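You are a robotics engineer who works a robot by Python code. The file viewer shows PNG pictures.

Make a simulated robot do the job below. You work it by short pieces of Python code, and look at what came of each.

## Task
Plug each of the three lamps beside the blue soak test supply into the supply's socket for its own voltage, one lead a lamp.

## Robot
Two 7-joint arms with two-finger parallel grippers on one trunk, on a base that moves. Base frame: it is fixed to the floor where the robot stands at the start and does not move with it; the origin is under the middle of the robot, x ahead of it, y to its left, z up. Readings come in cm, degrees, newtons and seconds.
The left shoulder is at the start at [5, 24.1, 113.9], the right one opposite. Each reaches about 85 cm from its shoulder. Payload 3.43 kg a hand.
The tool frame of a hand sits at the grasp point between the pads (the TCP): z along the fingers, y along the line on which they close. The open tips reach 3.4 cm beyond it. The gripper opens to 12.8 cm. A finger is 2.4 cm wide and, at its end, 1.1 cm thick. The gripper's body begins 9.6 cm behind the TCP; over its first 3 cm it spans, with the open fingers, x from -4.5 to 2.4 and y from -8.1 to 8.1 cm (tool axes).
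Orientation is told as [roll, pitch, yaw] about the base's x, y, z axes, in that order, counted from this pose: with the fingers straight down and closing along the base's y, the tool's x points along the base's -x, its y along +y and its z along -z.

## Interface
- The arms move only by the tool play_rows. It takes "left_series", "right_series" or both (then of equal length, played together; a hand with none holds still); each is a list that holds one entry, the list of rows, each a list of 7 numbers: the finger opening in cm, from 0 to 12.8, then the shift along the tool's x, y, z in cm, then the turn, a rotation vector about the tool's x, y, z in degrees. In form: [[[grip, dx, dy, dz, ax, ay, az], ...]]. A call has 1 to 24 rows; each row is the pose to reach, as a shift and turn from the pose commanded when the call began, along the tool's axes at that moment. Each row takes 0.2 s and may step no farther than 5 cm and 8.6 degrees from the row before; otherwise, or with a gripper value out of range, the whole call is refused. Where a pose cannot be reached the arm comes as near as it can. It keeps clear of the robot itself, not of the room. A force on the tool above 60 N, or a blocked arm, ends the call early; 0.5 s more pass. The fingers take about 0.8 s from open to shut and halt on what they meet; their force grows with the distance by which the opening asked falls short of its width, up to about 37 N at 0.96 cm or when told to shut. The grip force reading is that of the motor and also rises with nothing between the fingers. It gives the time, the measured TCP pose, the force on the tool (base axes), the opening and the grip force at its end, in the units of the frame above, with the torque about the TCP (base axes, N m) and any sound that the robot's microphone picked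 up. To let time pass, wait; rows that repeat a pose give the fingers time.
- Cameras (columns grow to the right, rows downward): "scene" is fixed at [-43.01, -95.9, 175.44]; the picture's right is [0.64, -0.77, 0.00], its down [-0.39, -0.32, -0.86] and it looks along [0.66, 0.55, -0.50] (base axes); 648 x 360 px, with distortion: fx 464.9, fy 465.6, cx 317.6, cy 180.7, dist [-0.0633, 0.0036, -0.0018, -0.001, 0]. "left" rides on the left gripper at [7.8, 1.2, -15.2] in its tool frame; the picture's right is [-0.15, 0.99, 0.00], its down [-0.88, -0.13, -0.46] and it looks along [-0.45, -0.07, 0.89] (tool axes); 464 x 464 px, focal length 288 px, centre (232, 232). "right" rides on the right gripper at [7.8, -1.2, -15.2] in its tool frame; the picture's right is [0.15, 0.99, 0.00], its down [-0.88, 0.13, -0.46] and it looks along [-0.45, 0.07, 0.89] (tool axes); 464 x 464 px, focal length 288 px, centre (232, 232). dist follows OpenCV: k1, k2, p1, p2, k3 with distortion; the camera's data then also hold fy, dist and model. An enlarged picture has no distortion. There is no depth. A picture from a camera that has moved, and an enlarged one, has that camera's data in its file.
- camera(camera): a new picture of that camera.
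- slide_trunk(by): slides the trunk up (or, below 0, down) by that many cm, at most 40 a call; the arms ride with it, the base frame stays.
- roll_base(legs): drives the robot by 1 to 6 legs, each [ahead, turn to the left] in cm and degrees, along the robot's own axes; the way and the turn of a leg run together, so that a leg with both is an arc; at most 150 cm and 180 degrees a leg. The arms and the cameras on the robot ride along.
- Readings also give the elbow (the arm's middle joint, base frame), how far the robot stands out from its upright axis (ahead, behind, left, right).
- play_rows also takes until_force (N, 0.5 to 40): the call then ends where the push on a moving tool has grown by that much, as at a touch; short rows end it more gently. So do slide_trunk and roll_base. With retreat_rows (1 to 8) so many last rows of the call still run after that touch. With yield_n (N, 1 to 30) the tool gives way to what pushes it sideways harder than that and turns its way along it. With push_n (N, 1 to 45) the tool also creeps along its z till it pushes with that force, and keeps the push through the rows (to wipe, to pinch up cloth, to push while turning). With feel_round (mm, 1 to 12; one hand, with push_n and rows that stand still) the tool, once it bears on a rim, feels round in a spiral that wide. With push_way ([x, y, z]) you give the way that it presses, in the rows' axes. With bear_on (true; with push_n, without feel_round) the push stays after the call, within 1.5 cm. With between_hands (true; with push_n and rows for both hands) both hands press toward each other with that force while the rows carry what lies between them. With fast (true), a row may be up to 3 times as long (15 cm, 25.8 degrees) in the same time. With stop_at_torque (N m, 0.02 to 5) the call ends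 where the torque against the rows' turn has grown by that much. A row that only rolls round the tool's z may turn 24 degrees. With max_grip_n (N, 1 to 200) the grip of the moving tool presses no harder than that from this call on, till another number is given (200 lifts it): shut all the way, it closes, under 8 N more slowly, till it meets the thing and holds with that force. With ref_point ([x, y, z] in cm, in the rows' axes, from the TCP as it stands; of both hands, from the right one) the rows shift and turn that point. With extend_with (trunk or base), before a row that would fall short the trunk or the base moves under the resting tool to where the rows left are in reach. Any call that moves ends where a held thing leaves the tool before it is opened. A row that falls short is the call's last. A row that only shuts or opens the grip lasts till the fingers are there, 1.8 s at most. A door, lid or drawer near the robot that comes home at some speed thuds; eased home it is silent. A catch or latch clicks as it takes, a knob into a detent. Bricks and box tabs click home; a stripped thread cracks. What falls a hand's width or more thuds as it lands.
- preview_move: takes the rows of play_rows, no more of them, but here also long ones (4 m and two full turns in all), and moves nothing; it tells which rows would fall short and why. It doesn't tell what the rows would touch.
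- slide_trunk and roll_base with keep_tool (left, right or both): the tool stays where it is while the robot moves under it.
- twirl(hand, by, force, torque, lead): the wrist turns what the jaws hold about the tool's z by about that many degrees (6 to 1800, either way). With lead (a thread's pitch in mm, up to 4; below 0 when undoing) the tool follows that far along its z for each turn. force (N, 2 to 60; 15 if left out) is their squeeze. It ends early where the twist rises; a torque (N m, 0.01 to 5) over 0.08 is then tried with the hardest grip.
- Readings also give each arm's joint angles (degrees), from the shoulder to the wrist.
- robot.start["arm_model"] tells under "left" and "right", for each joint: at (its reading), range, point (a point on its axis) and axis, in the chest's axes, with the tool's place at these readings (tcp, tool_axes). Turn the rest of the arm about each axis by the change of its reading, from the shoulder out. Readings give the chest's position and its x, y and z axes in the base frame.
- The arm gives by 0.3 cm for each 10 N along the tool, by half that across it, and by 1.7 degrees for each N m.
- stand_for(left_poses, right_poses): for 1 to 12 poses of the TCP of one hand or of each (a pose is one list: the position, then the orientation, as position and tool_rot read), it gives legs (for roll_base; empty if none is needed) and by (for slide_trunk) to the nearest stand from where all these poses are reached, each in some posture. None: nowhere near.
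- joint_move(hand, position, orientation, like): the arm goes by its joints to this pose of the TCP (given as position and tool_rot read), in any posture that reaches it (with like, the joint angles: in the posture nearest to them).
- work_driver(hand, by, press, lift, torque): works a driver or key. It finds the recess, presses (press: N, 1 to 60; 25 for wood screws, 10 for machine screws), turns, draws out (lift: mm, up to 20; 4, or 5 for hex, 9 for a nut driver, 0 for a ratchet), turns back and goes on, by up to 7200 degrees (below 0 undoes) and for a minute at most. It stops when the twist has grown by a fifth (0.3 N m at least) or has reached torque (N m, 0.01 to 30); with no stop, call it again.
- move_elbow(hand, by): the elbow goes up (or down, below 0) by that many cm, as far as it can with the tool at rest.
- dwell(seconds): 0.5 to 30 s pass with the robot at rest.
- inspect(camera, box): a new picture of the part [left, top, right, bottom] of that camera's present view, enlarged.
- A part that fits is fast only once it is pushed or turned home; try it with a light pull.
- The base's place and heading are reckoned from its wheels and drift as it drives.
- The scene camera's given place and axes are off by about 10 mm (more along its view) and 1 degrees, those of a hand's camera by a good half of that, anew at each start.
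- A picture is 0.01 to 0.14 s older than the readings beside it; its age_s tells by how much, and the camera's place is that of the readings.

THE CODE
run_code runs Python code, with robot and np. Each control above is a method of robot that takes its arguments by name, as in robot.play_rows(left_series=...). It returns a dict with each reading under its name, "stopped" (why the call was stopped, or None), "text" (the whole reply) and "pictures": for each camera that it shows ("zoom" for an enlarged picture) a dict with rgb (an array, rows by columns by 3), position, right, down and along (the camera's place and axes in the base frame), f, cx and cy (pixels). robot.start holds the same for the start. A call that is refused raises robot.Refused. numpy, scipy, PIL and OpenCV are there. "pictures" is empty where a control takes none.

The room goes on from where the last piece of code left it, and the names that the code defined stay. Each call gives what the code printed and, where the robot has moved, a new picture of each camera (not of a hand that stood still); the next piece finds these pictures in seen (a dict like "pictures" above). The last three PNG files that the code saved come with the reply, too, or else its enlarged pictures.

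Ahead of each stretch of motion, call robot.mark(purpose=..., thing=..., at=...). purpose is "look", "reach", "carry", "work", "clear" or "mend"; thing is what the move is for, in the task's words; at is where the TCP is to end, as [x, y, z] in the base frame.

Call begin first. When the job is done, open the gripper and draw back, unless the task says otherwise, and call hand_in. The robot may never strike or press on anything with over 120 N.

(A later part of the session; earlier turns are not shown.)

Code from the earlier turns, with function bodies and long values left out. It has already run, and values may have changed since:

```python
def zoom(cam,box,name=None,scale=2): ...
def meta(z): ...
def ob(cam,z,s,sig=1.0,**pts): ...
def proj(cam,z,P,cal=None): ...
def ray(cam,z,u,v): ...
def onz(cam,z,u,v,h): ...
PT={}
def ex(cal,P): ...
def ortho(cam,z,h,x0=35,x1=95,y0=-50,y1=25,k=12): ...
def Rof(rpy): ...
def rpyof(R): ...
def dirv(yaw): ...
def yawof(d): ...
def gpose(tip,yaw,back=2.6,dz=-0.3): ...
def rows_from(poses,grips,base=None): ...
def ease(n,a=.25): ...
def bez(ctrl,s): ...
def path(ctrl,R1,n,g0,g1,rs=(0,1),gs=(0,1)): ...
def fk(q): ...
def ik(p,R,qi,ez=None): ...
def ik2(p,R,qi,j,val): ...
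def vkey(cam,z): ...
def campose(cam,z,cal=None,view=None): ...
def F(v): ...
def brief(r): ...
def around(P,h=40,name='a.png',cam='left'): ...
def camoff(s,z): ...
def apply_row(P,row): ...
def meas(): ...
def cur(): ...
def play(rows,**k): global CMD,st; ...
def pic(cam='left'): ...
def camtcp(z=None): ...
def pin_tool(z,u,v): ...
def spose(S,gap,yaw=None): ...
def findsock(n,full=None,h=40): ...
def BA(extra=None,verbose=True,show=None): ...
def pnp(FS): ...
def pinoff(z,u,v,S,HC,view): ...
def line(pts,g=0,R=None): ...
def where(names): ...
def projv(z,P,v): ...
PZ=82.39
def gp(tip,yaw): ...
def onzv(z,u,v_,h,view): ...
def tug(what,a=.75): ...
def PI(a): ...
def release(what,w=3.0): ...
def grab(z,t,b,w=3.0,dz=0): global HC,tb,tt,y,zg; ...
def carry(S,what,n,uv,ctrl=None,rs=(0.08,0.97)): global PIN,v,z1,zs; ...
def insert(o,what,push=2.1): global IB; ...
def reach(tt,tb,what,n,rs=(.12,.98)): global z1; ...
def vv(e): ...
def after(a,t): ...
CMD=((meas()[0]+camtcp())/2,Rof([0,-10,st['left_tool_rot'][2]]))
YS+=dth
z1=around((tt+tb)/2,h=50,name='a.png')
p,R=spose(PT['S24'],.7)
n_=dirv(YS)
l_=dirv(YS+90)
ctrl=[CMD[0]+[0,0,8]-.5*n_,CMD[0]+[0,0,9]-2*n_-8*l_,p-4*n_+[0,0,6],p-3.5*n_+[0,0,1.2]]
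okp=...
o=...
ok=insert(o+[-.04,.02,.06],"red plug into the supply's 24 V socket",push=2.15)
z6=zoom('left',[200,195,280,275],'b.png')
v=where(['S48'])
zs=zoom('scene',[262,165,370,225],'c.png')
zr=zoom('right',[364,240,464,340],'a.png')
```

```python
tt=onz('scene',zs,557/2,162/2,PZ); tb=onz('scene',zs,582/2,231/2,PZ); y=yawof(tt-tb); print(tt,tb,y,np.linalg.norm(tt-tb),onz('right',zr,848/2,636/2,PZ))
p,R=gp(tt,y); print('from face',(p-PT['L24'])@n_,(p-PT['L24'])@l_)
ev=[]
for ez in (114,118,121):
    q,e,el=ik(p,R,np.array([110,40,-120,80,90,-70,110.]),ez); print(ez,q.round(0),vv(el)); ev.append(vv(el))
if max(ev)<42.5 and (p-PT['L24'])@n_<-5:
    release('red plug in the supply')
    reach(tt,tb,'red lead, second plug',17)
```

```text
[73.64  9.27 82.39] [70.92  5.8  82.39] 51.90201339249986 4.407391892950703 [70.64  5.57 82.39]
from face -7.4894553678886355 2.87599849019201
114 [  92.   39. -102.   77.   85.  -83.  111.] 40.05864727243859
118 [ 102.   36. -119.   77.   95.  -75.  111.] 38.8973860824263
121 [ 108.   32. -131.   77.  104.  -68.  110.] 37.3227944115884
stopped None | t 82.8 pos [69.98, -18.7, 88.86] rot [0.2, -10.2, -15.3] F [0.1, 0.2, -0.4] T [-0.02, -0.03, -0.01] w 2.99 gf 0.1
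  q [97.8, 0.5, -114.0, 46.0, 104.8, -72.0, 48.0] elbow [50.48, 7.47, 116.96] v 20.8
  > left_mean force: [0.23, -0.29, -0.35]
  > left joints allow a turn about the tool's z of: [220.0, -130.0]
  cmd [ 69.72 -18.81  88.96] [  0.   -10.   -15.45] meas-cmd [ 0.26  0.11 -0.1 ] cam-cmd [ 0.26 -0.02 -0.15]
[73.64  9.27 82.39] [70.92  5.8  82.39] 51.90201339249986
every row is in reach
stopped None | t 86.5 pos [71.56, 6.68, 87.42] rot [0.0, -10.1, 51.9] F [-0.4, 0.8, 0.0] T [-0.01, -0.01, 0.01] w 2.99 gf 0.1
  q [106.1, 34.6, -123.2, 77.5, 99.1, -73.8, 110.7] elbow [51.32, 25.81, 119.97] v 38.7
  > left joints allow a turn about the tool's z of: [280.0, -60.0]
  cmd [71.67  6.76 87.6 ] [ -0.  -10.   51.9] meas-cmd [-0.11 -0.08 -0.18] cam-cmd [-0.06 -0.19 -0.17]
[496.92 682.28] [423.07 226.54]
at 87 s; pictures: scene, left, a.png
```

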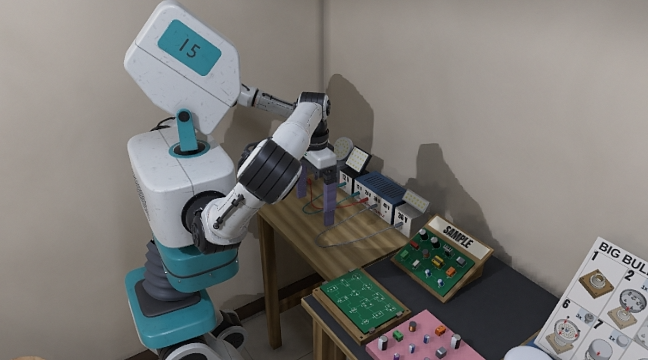

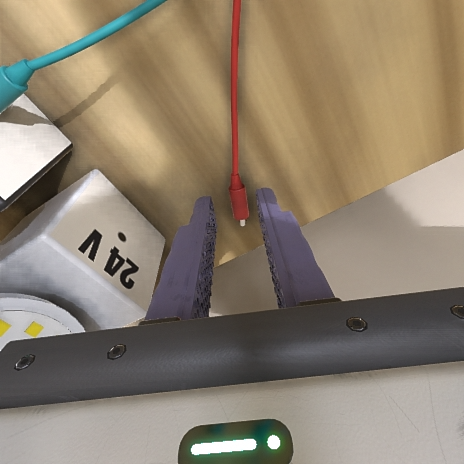

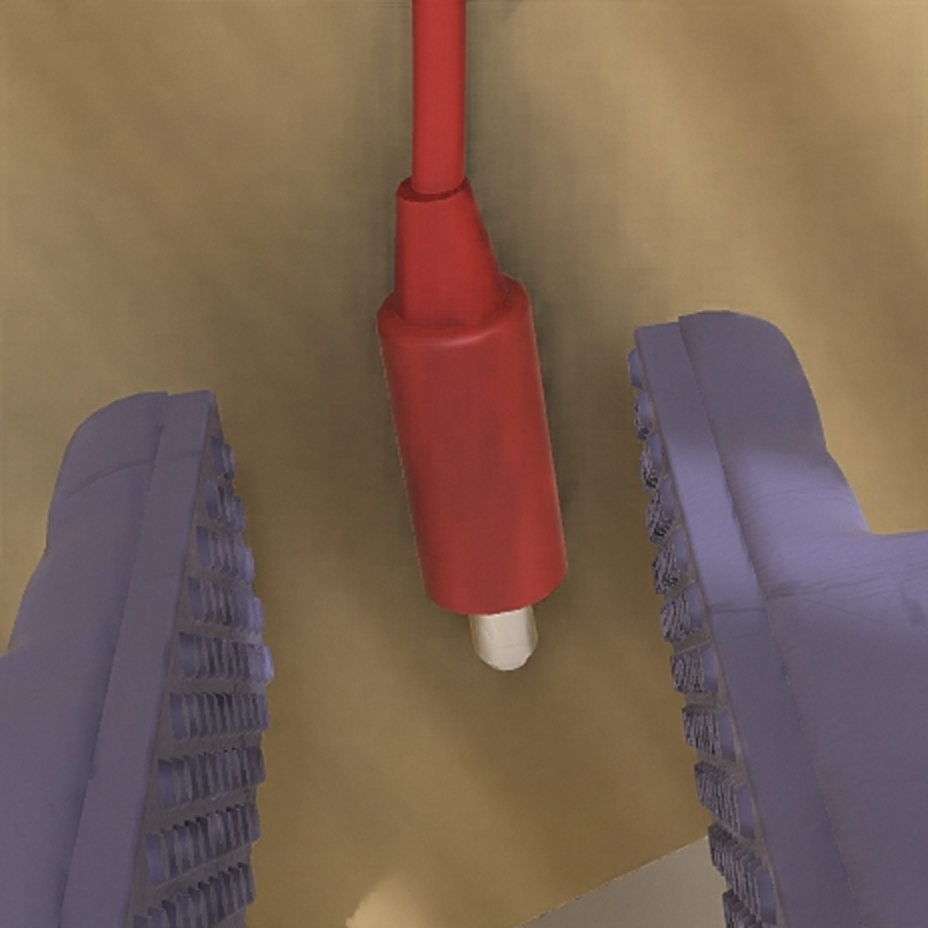

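```python
v=where(['L24'])
grab(z1,(508,664),(433,189),dz=.07)
fL=findsock('L24')
```

```text
L24 found [243.84 226.34] off [ 9.43 -8.03] area 1.03
pnp [-0.08  0.08 -0.03 -0.03 -0.03 -0.01] res [-0.12  0.12]
[73.44  9.21 82.39] [70.64  5.64 82.39] 51.89089434756838 4.529207469115229
[71.51  6.83 85.67] [71.67  6.76 87.6 ]
stopped None | t 87.8 pos [71.46, 6.73, 85.55] rot [0.0, -10.0, 51.8] F [-1.1, -0.2, 0.2] T [-0.04, -0.04, 0.0] w 2.99 gf 0.0
  q [104.0, 34.6, -123.4, 77.5, 97.8, -72.0, 111.3] elbow [51.72, 25.84, 119.25] v 38.8
  > left joints allow a turn about the tool's z of: [280.0, -60.0]
  cmd [71.51  6.83 85.67] [  0.   -10.    51.89] meas-cmd [-0.05 -0.1  -0.12] cam-cmd [-0.01 -0.11 -0.15]
stopped None | t 88.3 pos [71.46, 6.73, 85.55] rot [-0.1, -10.1, 51.8] F [-0.7, -0.5, -0.5] T [-0.02, 0.0, -0.03] w 1.11 gf 37.0
  q [104.0, 34.6, -123.4, 77.6, 97.8, -71.9, 111.3] elbow [51.72, 25.84, 119.25] v 38.8
  > left_mean force: [0.23, -0.23, -0.11]
  > left joints allow a turn about the tool's z of: [280.0, -60.0]
  cmd [71.51  6.83 85.67] [  0.   -10.    51.89] meas-cmd [-0.05 -0.1  -0.12] cam-cmd [ 0.02 -0.1  -0.14]
cam z 99.32471640256044 99.36 HC 16.958238800853465
L24 found [246.32 230.86] off [14.94 -2.31] area 1.03
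at 88 s; pictures: scene, left, b.png
```

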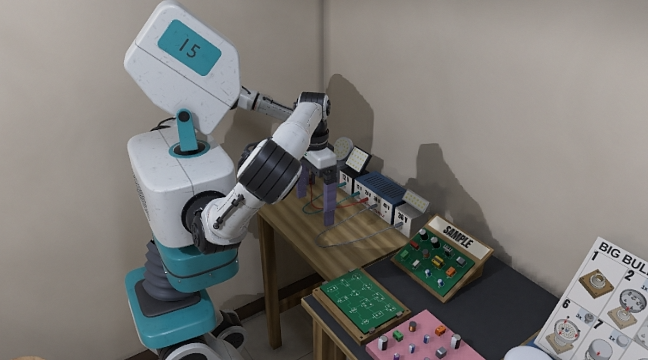

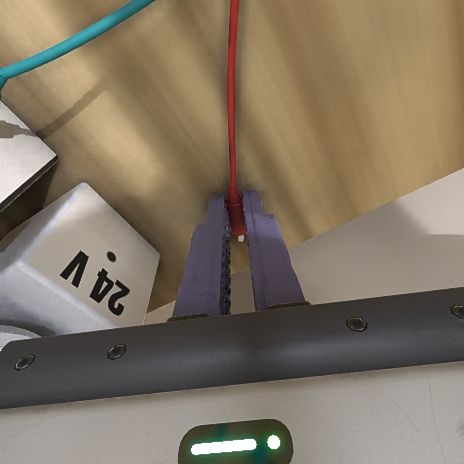

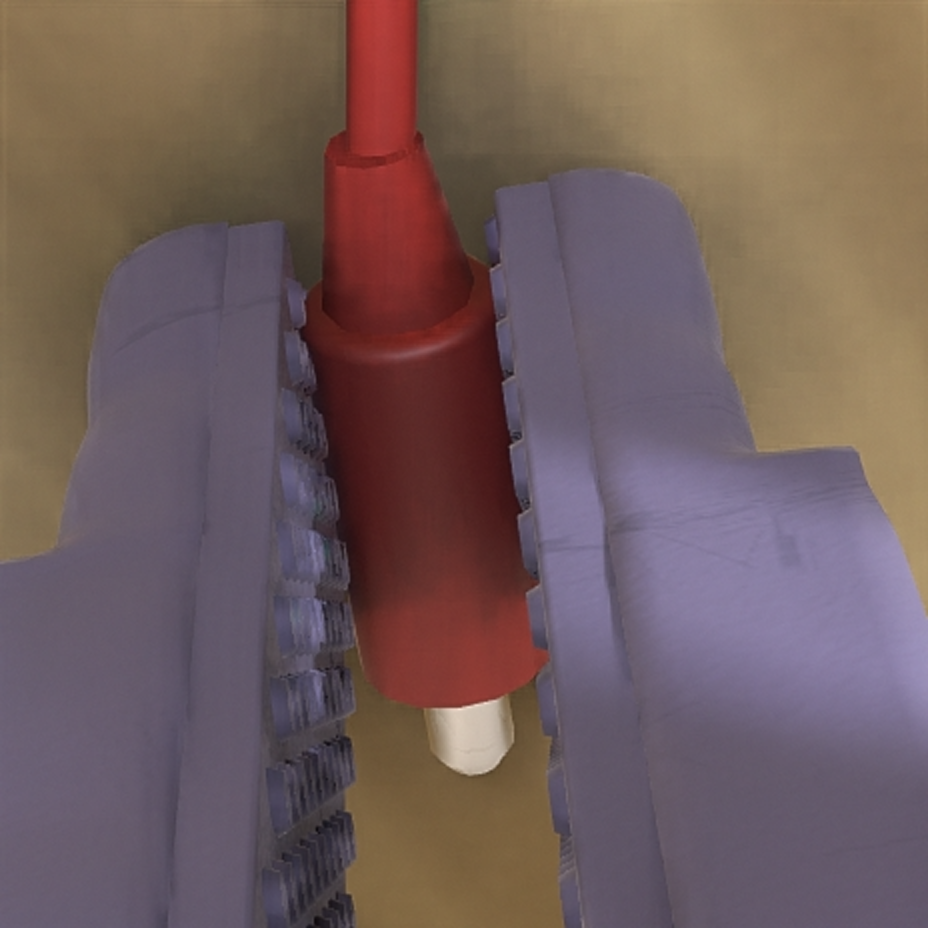

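```python
FREE=['L24']; HC=16.98
o=carry('L24',"red lead to the 24 V lamp",14,(471,732),rs=(.04,.88))
z2=zoom('left',[20,170,200,350],'b.png')
for n in ('L12bl','L12br','L24bl','L24br'): print(n,projv(z2,PT[n],v))
```

```text
PIN [-2.36 -0.06  3.65]
every row is in reach
stopped None | t 91.4 pos [74.25, 3.13, 88.92] rot [-0.3, -10.1, -15.2] F [-0.4, -0.2, 0.4] T [-0.01, -0.01, 0.02] w 1.11 gf 37.1
  q [103.4, 36.5, -116.1, 74.7, 99.0, -67.9, 40.5] elbow [51.28, 26.48, 118.9] v 39.3
  > left joints allow a turn about the tool's z of: [210.0, -140.0]
  cmd [74.38  3.09 88.94] [  0.   -10.   -15.45] meas-cmd [-0.13  0.04 -0.02] cam-cmd [-0.1   0.01 -0.08]
L24 found [237.17 216.97] off [  6.76 -12.89] area 1.0
pnp [-0.08  0.15 -0.   -0.06 -0.03  0.  ] res [-0.13  0.24]
[508.93 596.72]
scene socket [650.23 354.26]
gap, left, up [ 0.61  0.14 -0.02]
scene tip [637.14 361.15]
L12bl [797.54 301.49]
L12br [393.31 359.03]
L24bl [1356.65  223.49]
L24br [927.3  284.28]
at 91 s; pictures: scene, left, a.png, b.png
```

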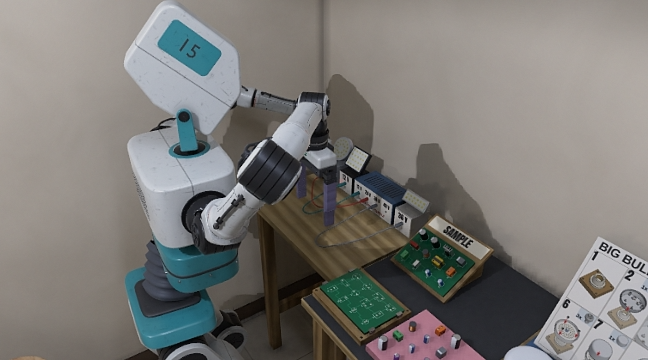

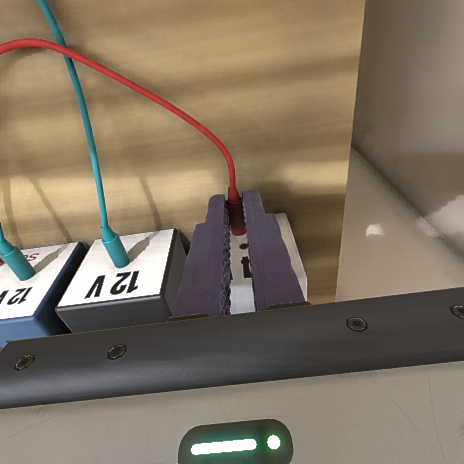

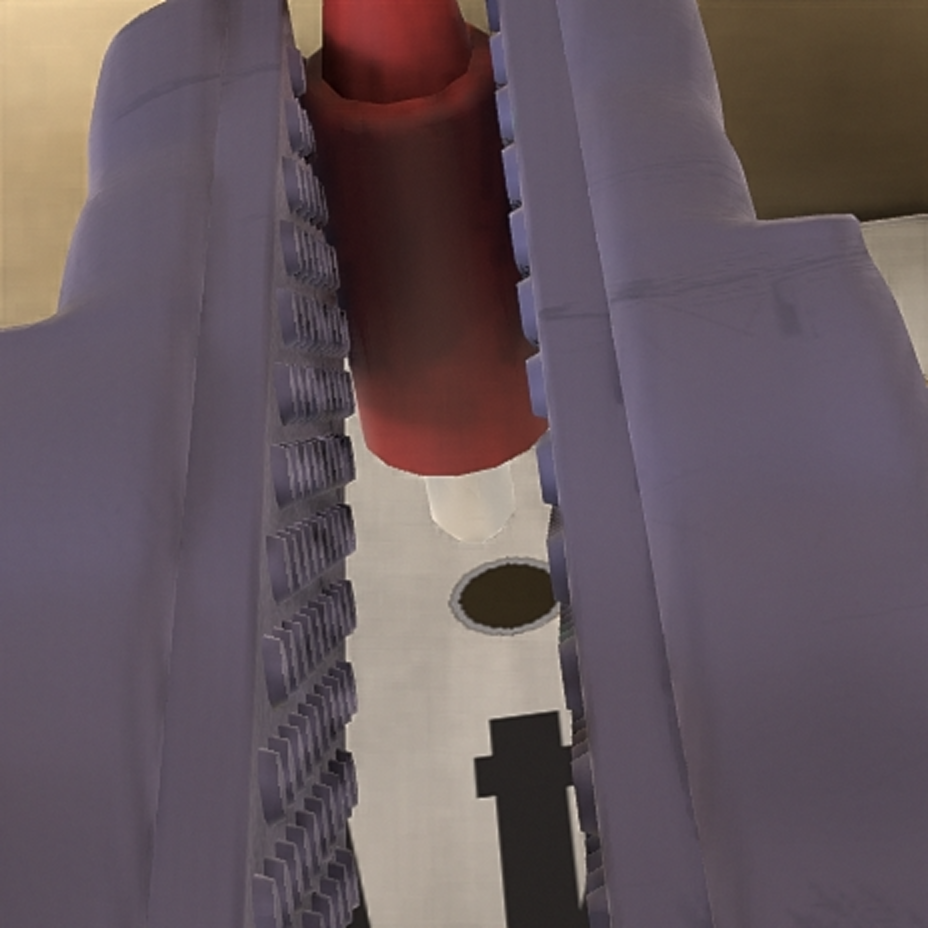

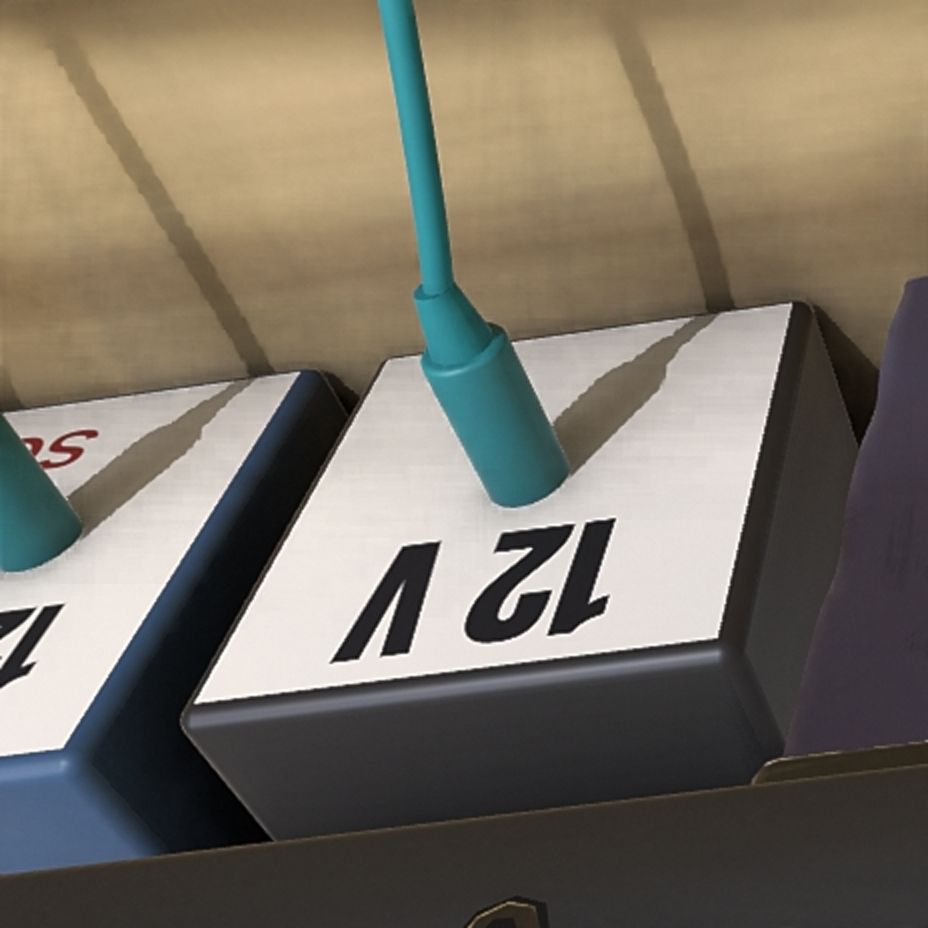

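```python
ok=insert(np.array([.58,.16,.04]),"red plug into the 24 V lamp",push=2.15)
if ok: tug("red plug in the 24 V lamp",a=.72)
z6=zoom('left',[200,195,280,275],'b.png')
```

```text
stopped None | t 92.6 pos [75.15, 3.06, 88.83] rot [-0.1, -9.7, -15.2] F [-3.3, 1.9, 0.8] T [0.02, 0.03, 0.05] w 1.11 gf 36.6
  q [102.5, 35.3, -115.5, 71.5, 99.7, -68.6, 38.6] elbow [51.54, 25.95, 118.75] v 38.9
  > left joints allow a turn about the tool's z of: [210.0, -140.0]
  cmd [75.32  3.   88.98] [  0.   -10.   -15.45] meas-cmd [-0.17  0.06 -0.15] cam-cmd [-0.25 -0.03 -0.12]
stopped None | t 94.1 pos [75.83, 2.8, 88.97] rot [0.1, -8.9, -15.5] F [-24.8, 7.0, 4.4] T [0.23, 0.5, 0.08] w 1.11 gf 36.4
  q [101.0, 33.0, -114.4, 66.3, 101.0, -70.1, 35.4] elbow [51.85, 24.82, 118.26] v 37.8
  > left joints allow a turn about the tool's z of: [200.0, -140.0]
  > heard: snap
  cmd [77.05  2.52 88.98] [  0.   -10.87 -15.45] meas-cmd [-1.22  0.28 -0.01] cam-cmd [-1.22  0.25 -0.11]
stopped None | t 95.0 pos [75.81, 2.74, 88.87] rot [-0.1, -10.3, -15.5] F [2.8, -1.3, -1.3] T [-0.03, 0.03, -0.03] w 1.11 gf 37.5
  q [102.7, 34.3, -116.3, 69.8, 100.5, -67.9, 37.4] elbow [51.55, 25.5, 119.05] v 38.4
  > left joints allow a turn about the tool's z of: [210.0, -140.0]
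  cmd [75.67  2.9  88.98] [  0.   -10.   -15.45] meas-cmd [ 0.14 -0.16 -0.11] cam-cmd [ 0.13 -0.11 -0.13]
pull 3.0451534086632606
at 95 s; pictures: scene, left, b.png
```

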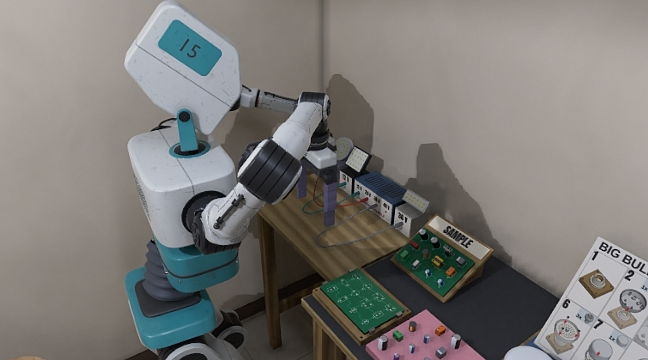

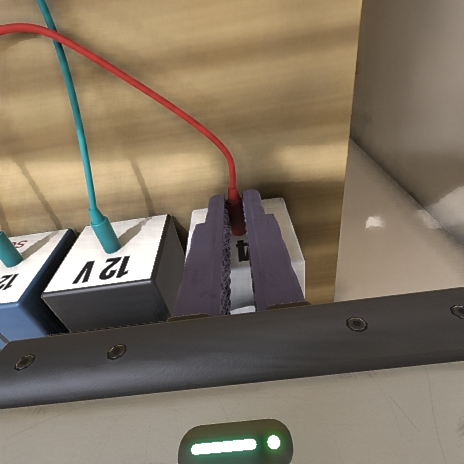

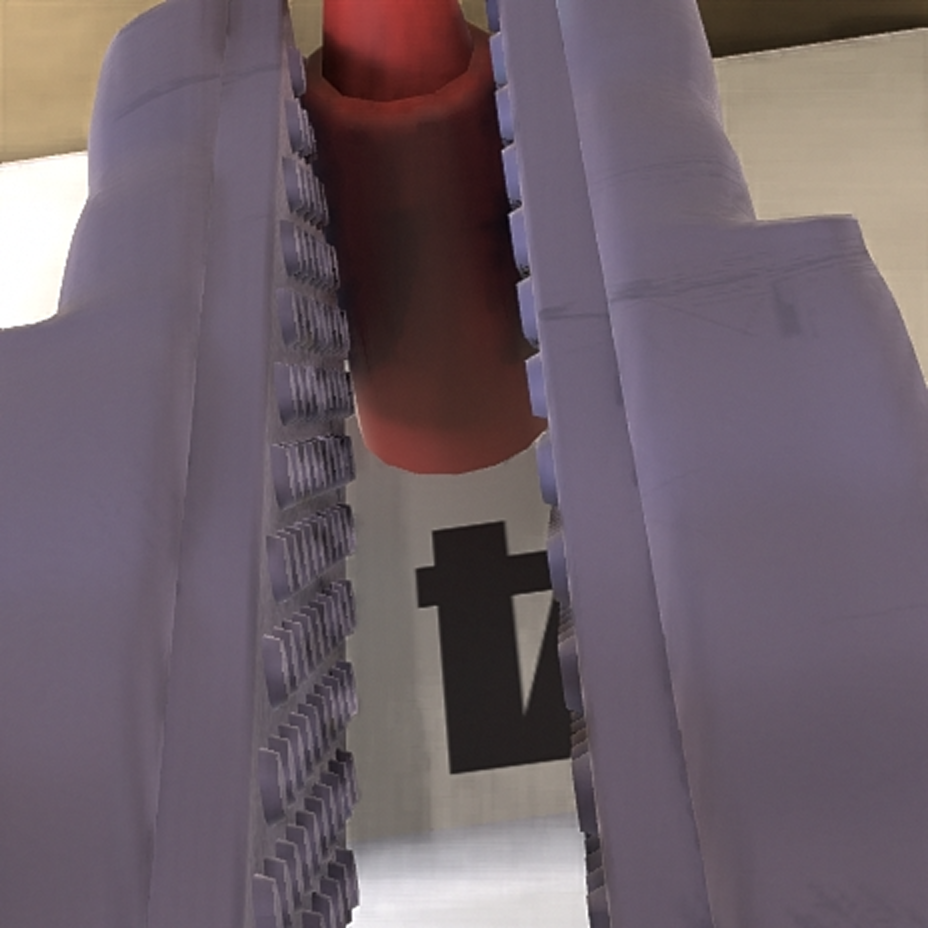

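```python
p=np.array([61.,-14.,103.]); R=Rof([0,-10,-12]); ctrl=[CMD[0]+[0,0,7]-.5*n_,CMD[0]+[0,0,12]-3*n_-8*l_,p]
ev=[vv(ik(bez([CMD[0]]+ctrl,s),R,np.array([105,30,-110,70,100,-75,45.]),119+8*s)[2]) for s in np.linspace(0,1,6)]; print(np.array(ev))
rows=path(ctrl,R,12,3,12.8,gs=(.3,.9)); pv=robot.preview_move(left_series=[rows])['text']; print(pv)
if max(ev)<41 and 'short' not in pv:
    release('red plug in the 24 V lamp')
    robot.mark(purpose='clear',thing='the plugged leads',at=F(p))
    play(rows)
    zoom('left',[0,0,464,340],'a.png')
    zoom('scene',[318,168,426,228],'b.png')
    around(PT['L24'],h=55,name='c.png')
```

```text
[38.02 38.14 37.34 35.6  32.74 28.46]
every row is in reach
stopped None | t 95.8 pos [75.62, 2.84, 88.97] rot [-0.2, -10.2, -15.5] F [0.7, 0.0, -0.1] T [0.0, 0.0, 0.0] w 3.02 gf 0.0
  q [102.8, 34.4, -116.2, 70.0, 100.5, -68.0, 37.6] elbow [51.25, 25.7, 118.67] v 38.5
  > left_mean force: [1.88, -0.81, -1.34]
  > left joints allow a turn about the tool's z of: [210.0, -140.0]
  cmd [75.67  2.9  88.98] [  0.   -10.   -15.45] meas-cmd [-0.05 -0.06 -0.01] cam-cmd [-0.14 -0.16  0.02]
stopped None | t 98.8 pos [60.98, -14.05, 102.95] rot [-0.1, -9.9, -11.8] F [0.0, -0.1, 0.5] T [-0.02, 0.01, 0.02] w 12.78 gf 0.2
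  q [117.9, 14.8, -108.3, 78.8, 109.2, -81.7, 67.7] elbow [49.45, 15.68, 127.57] v 28.4
  > left joints allow a turn about the tool's z of: [240.0, -110.0]
  cmd [ 61. -14. 103.] [  0. -10. -12.] meas-cmd [-0.02 -0.05 -0.05] cam-cmd [ 0.04 -0.06 -0.01]
at 99 s; pictures: scene, left, a.png, b.png, c.png
```

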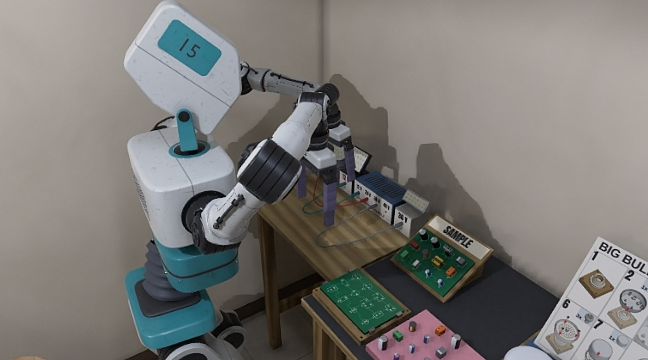

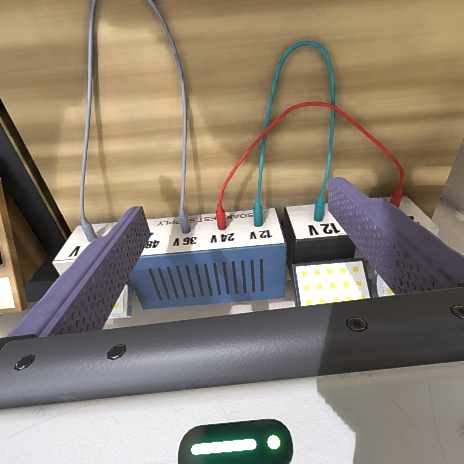

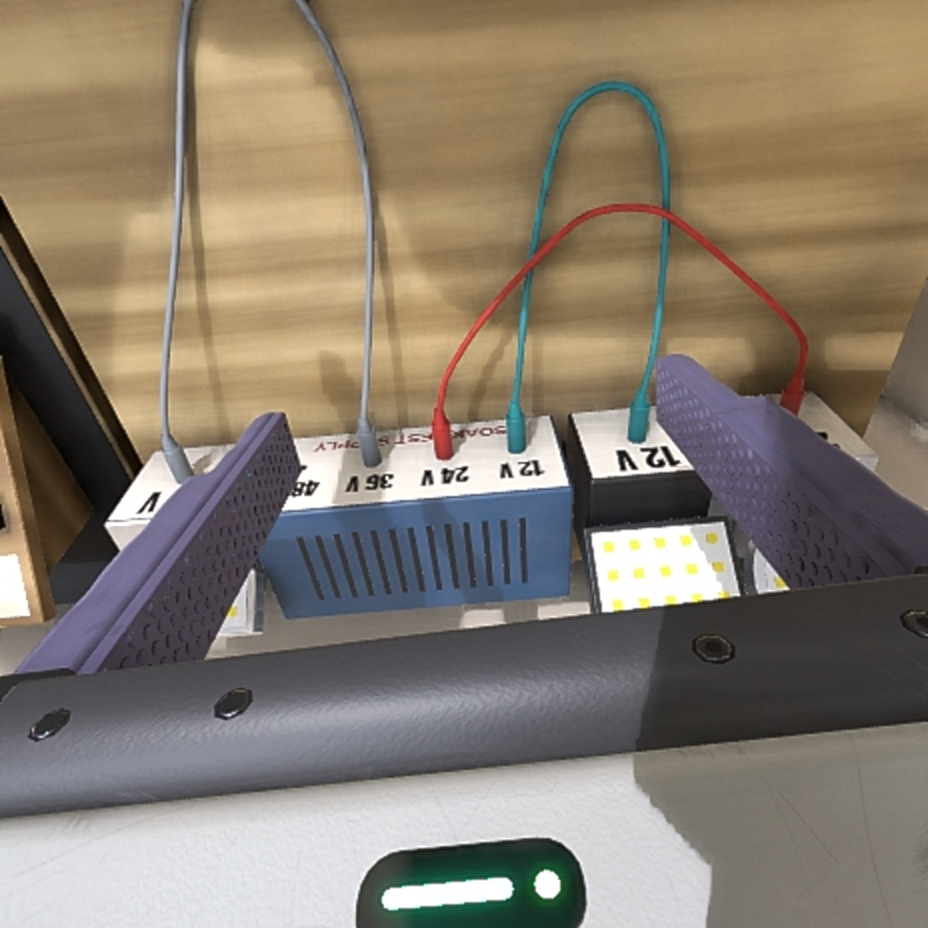

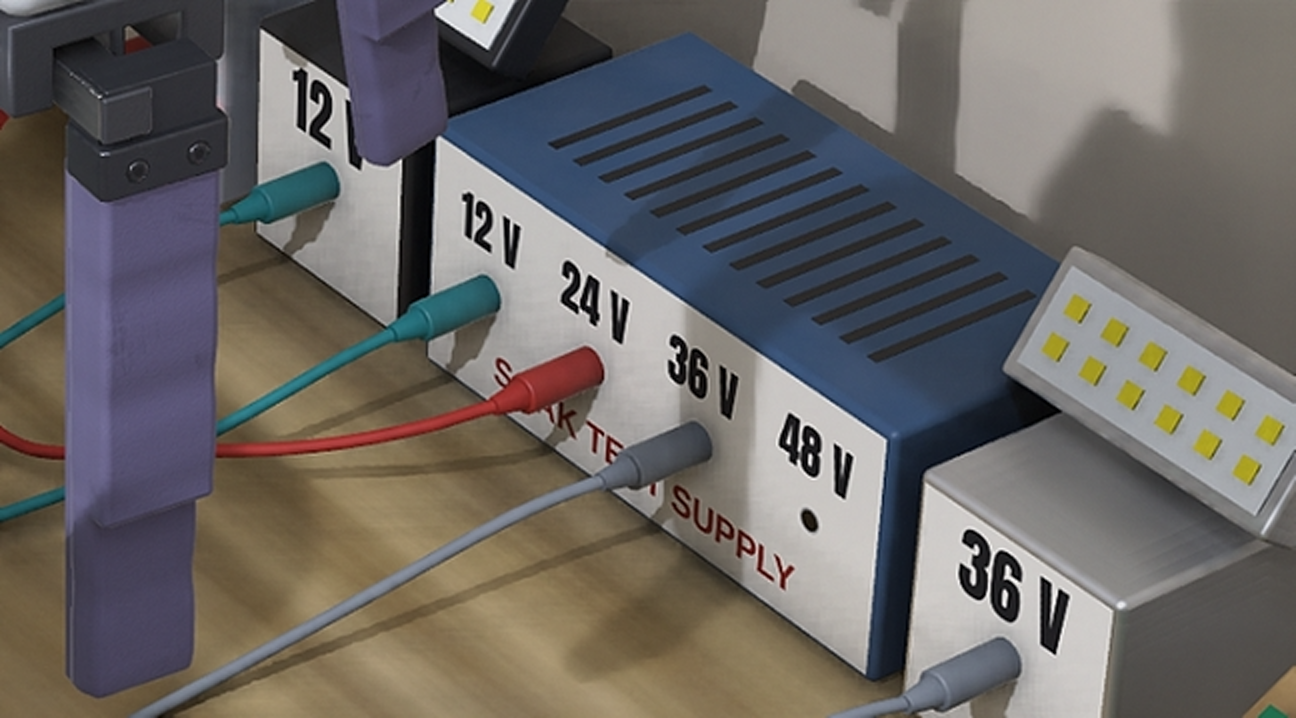

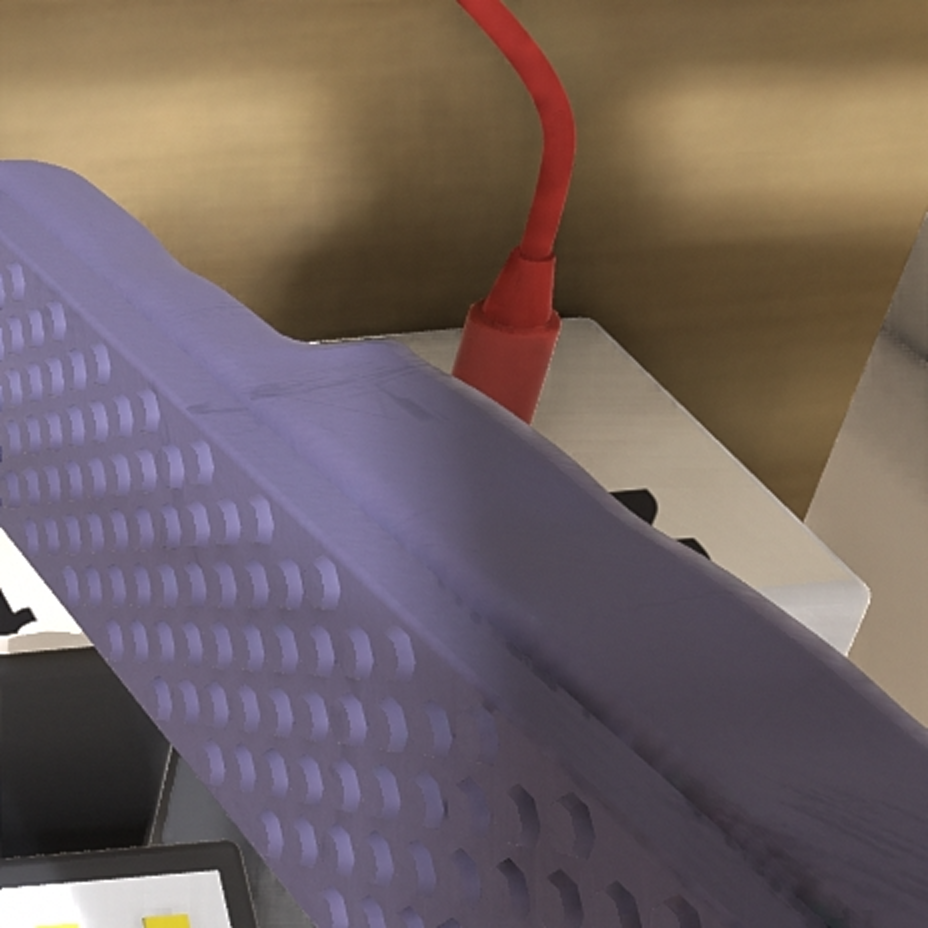

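```python
z=around(PT['L24'],h=55,name='c.png')
b=onz('left',z,533/2,255/2,85.72); c=onz('left',z,589/2,319/2,PT['L24bl'][2])
print('plug back from face',(b-PT['L24'])@n_,(b-c)@n_,'side',(b-PT['L24'])@l_)
z=around(PT['L12'],h=55,name='a.png'); print(2*proj('left',z,PT['L12']+((b-PT['L24'])@n_)*n_))
```

```text
plug back from face -3.6834015092709134 -3.6292441948051297 side 0.08176297896127824
[484.28 257.16]
at 99 s; pictures: c.png, a.png
```

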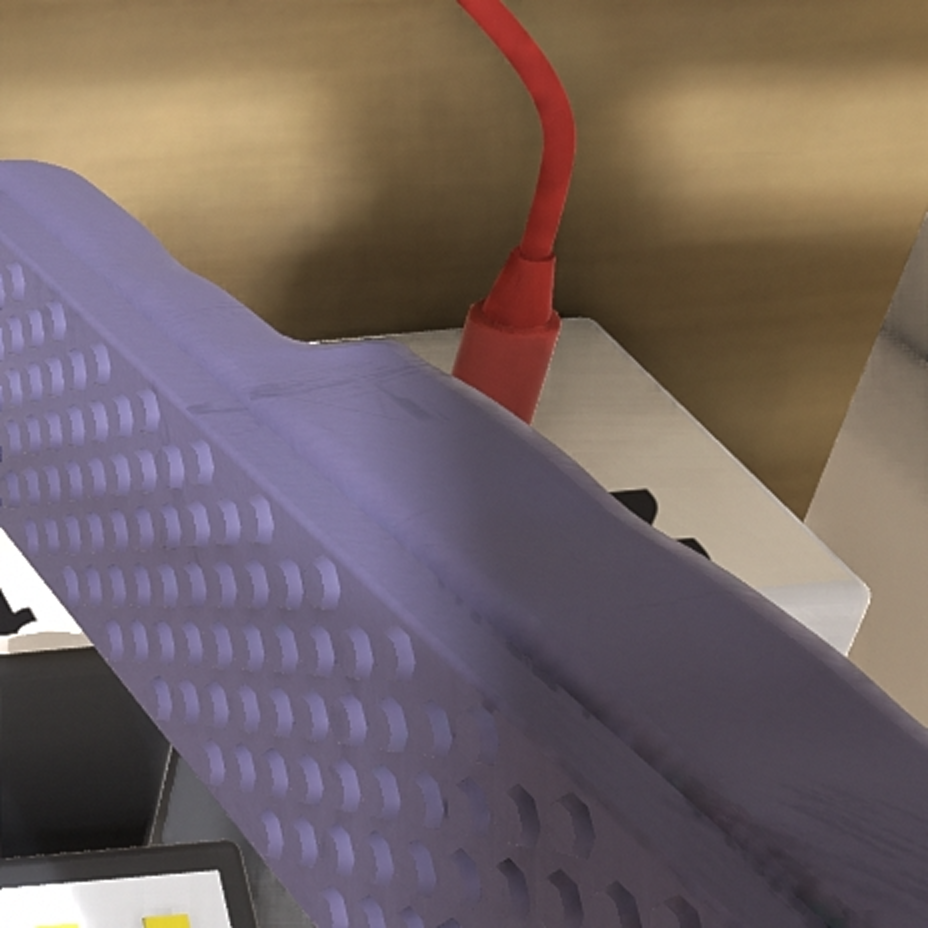

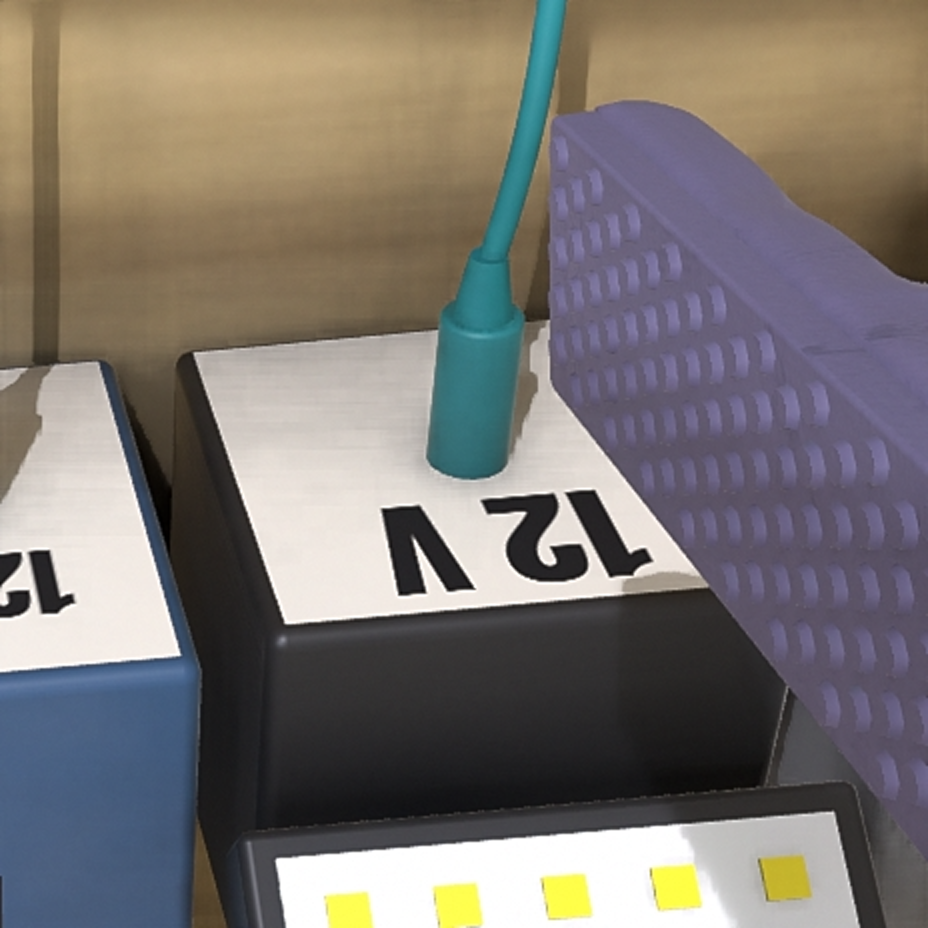

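Request:
hand_in()

```text
Handed in.
```

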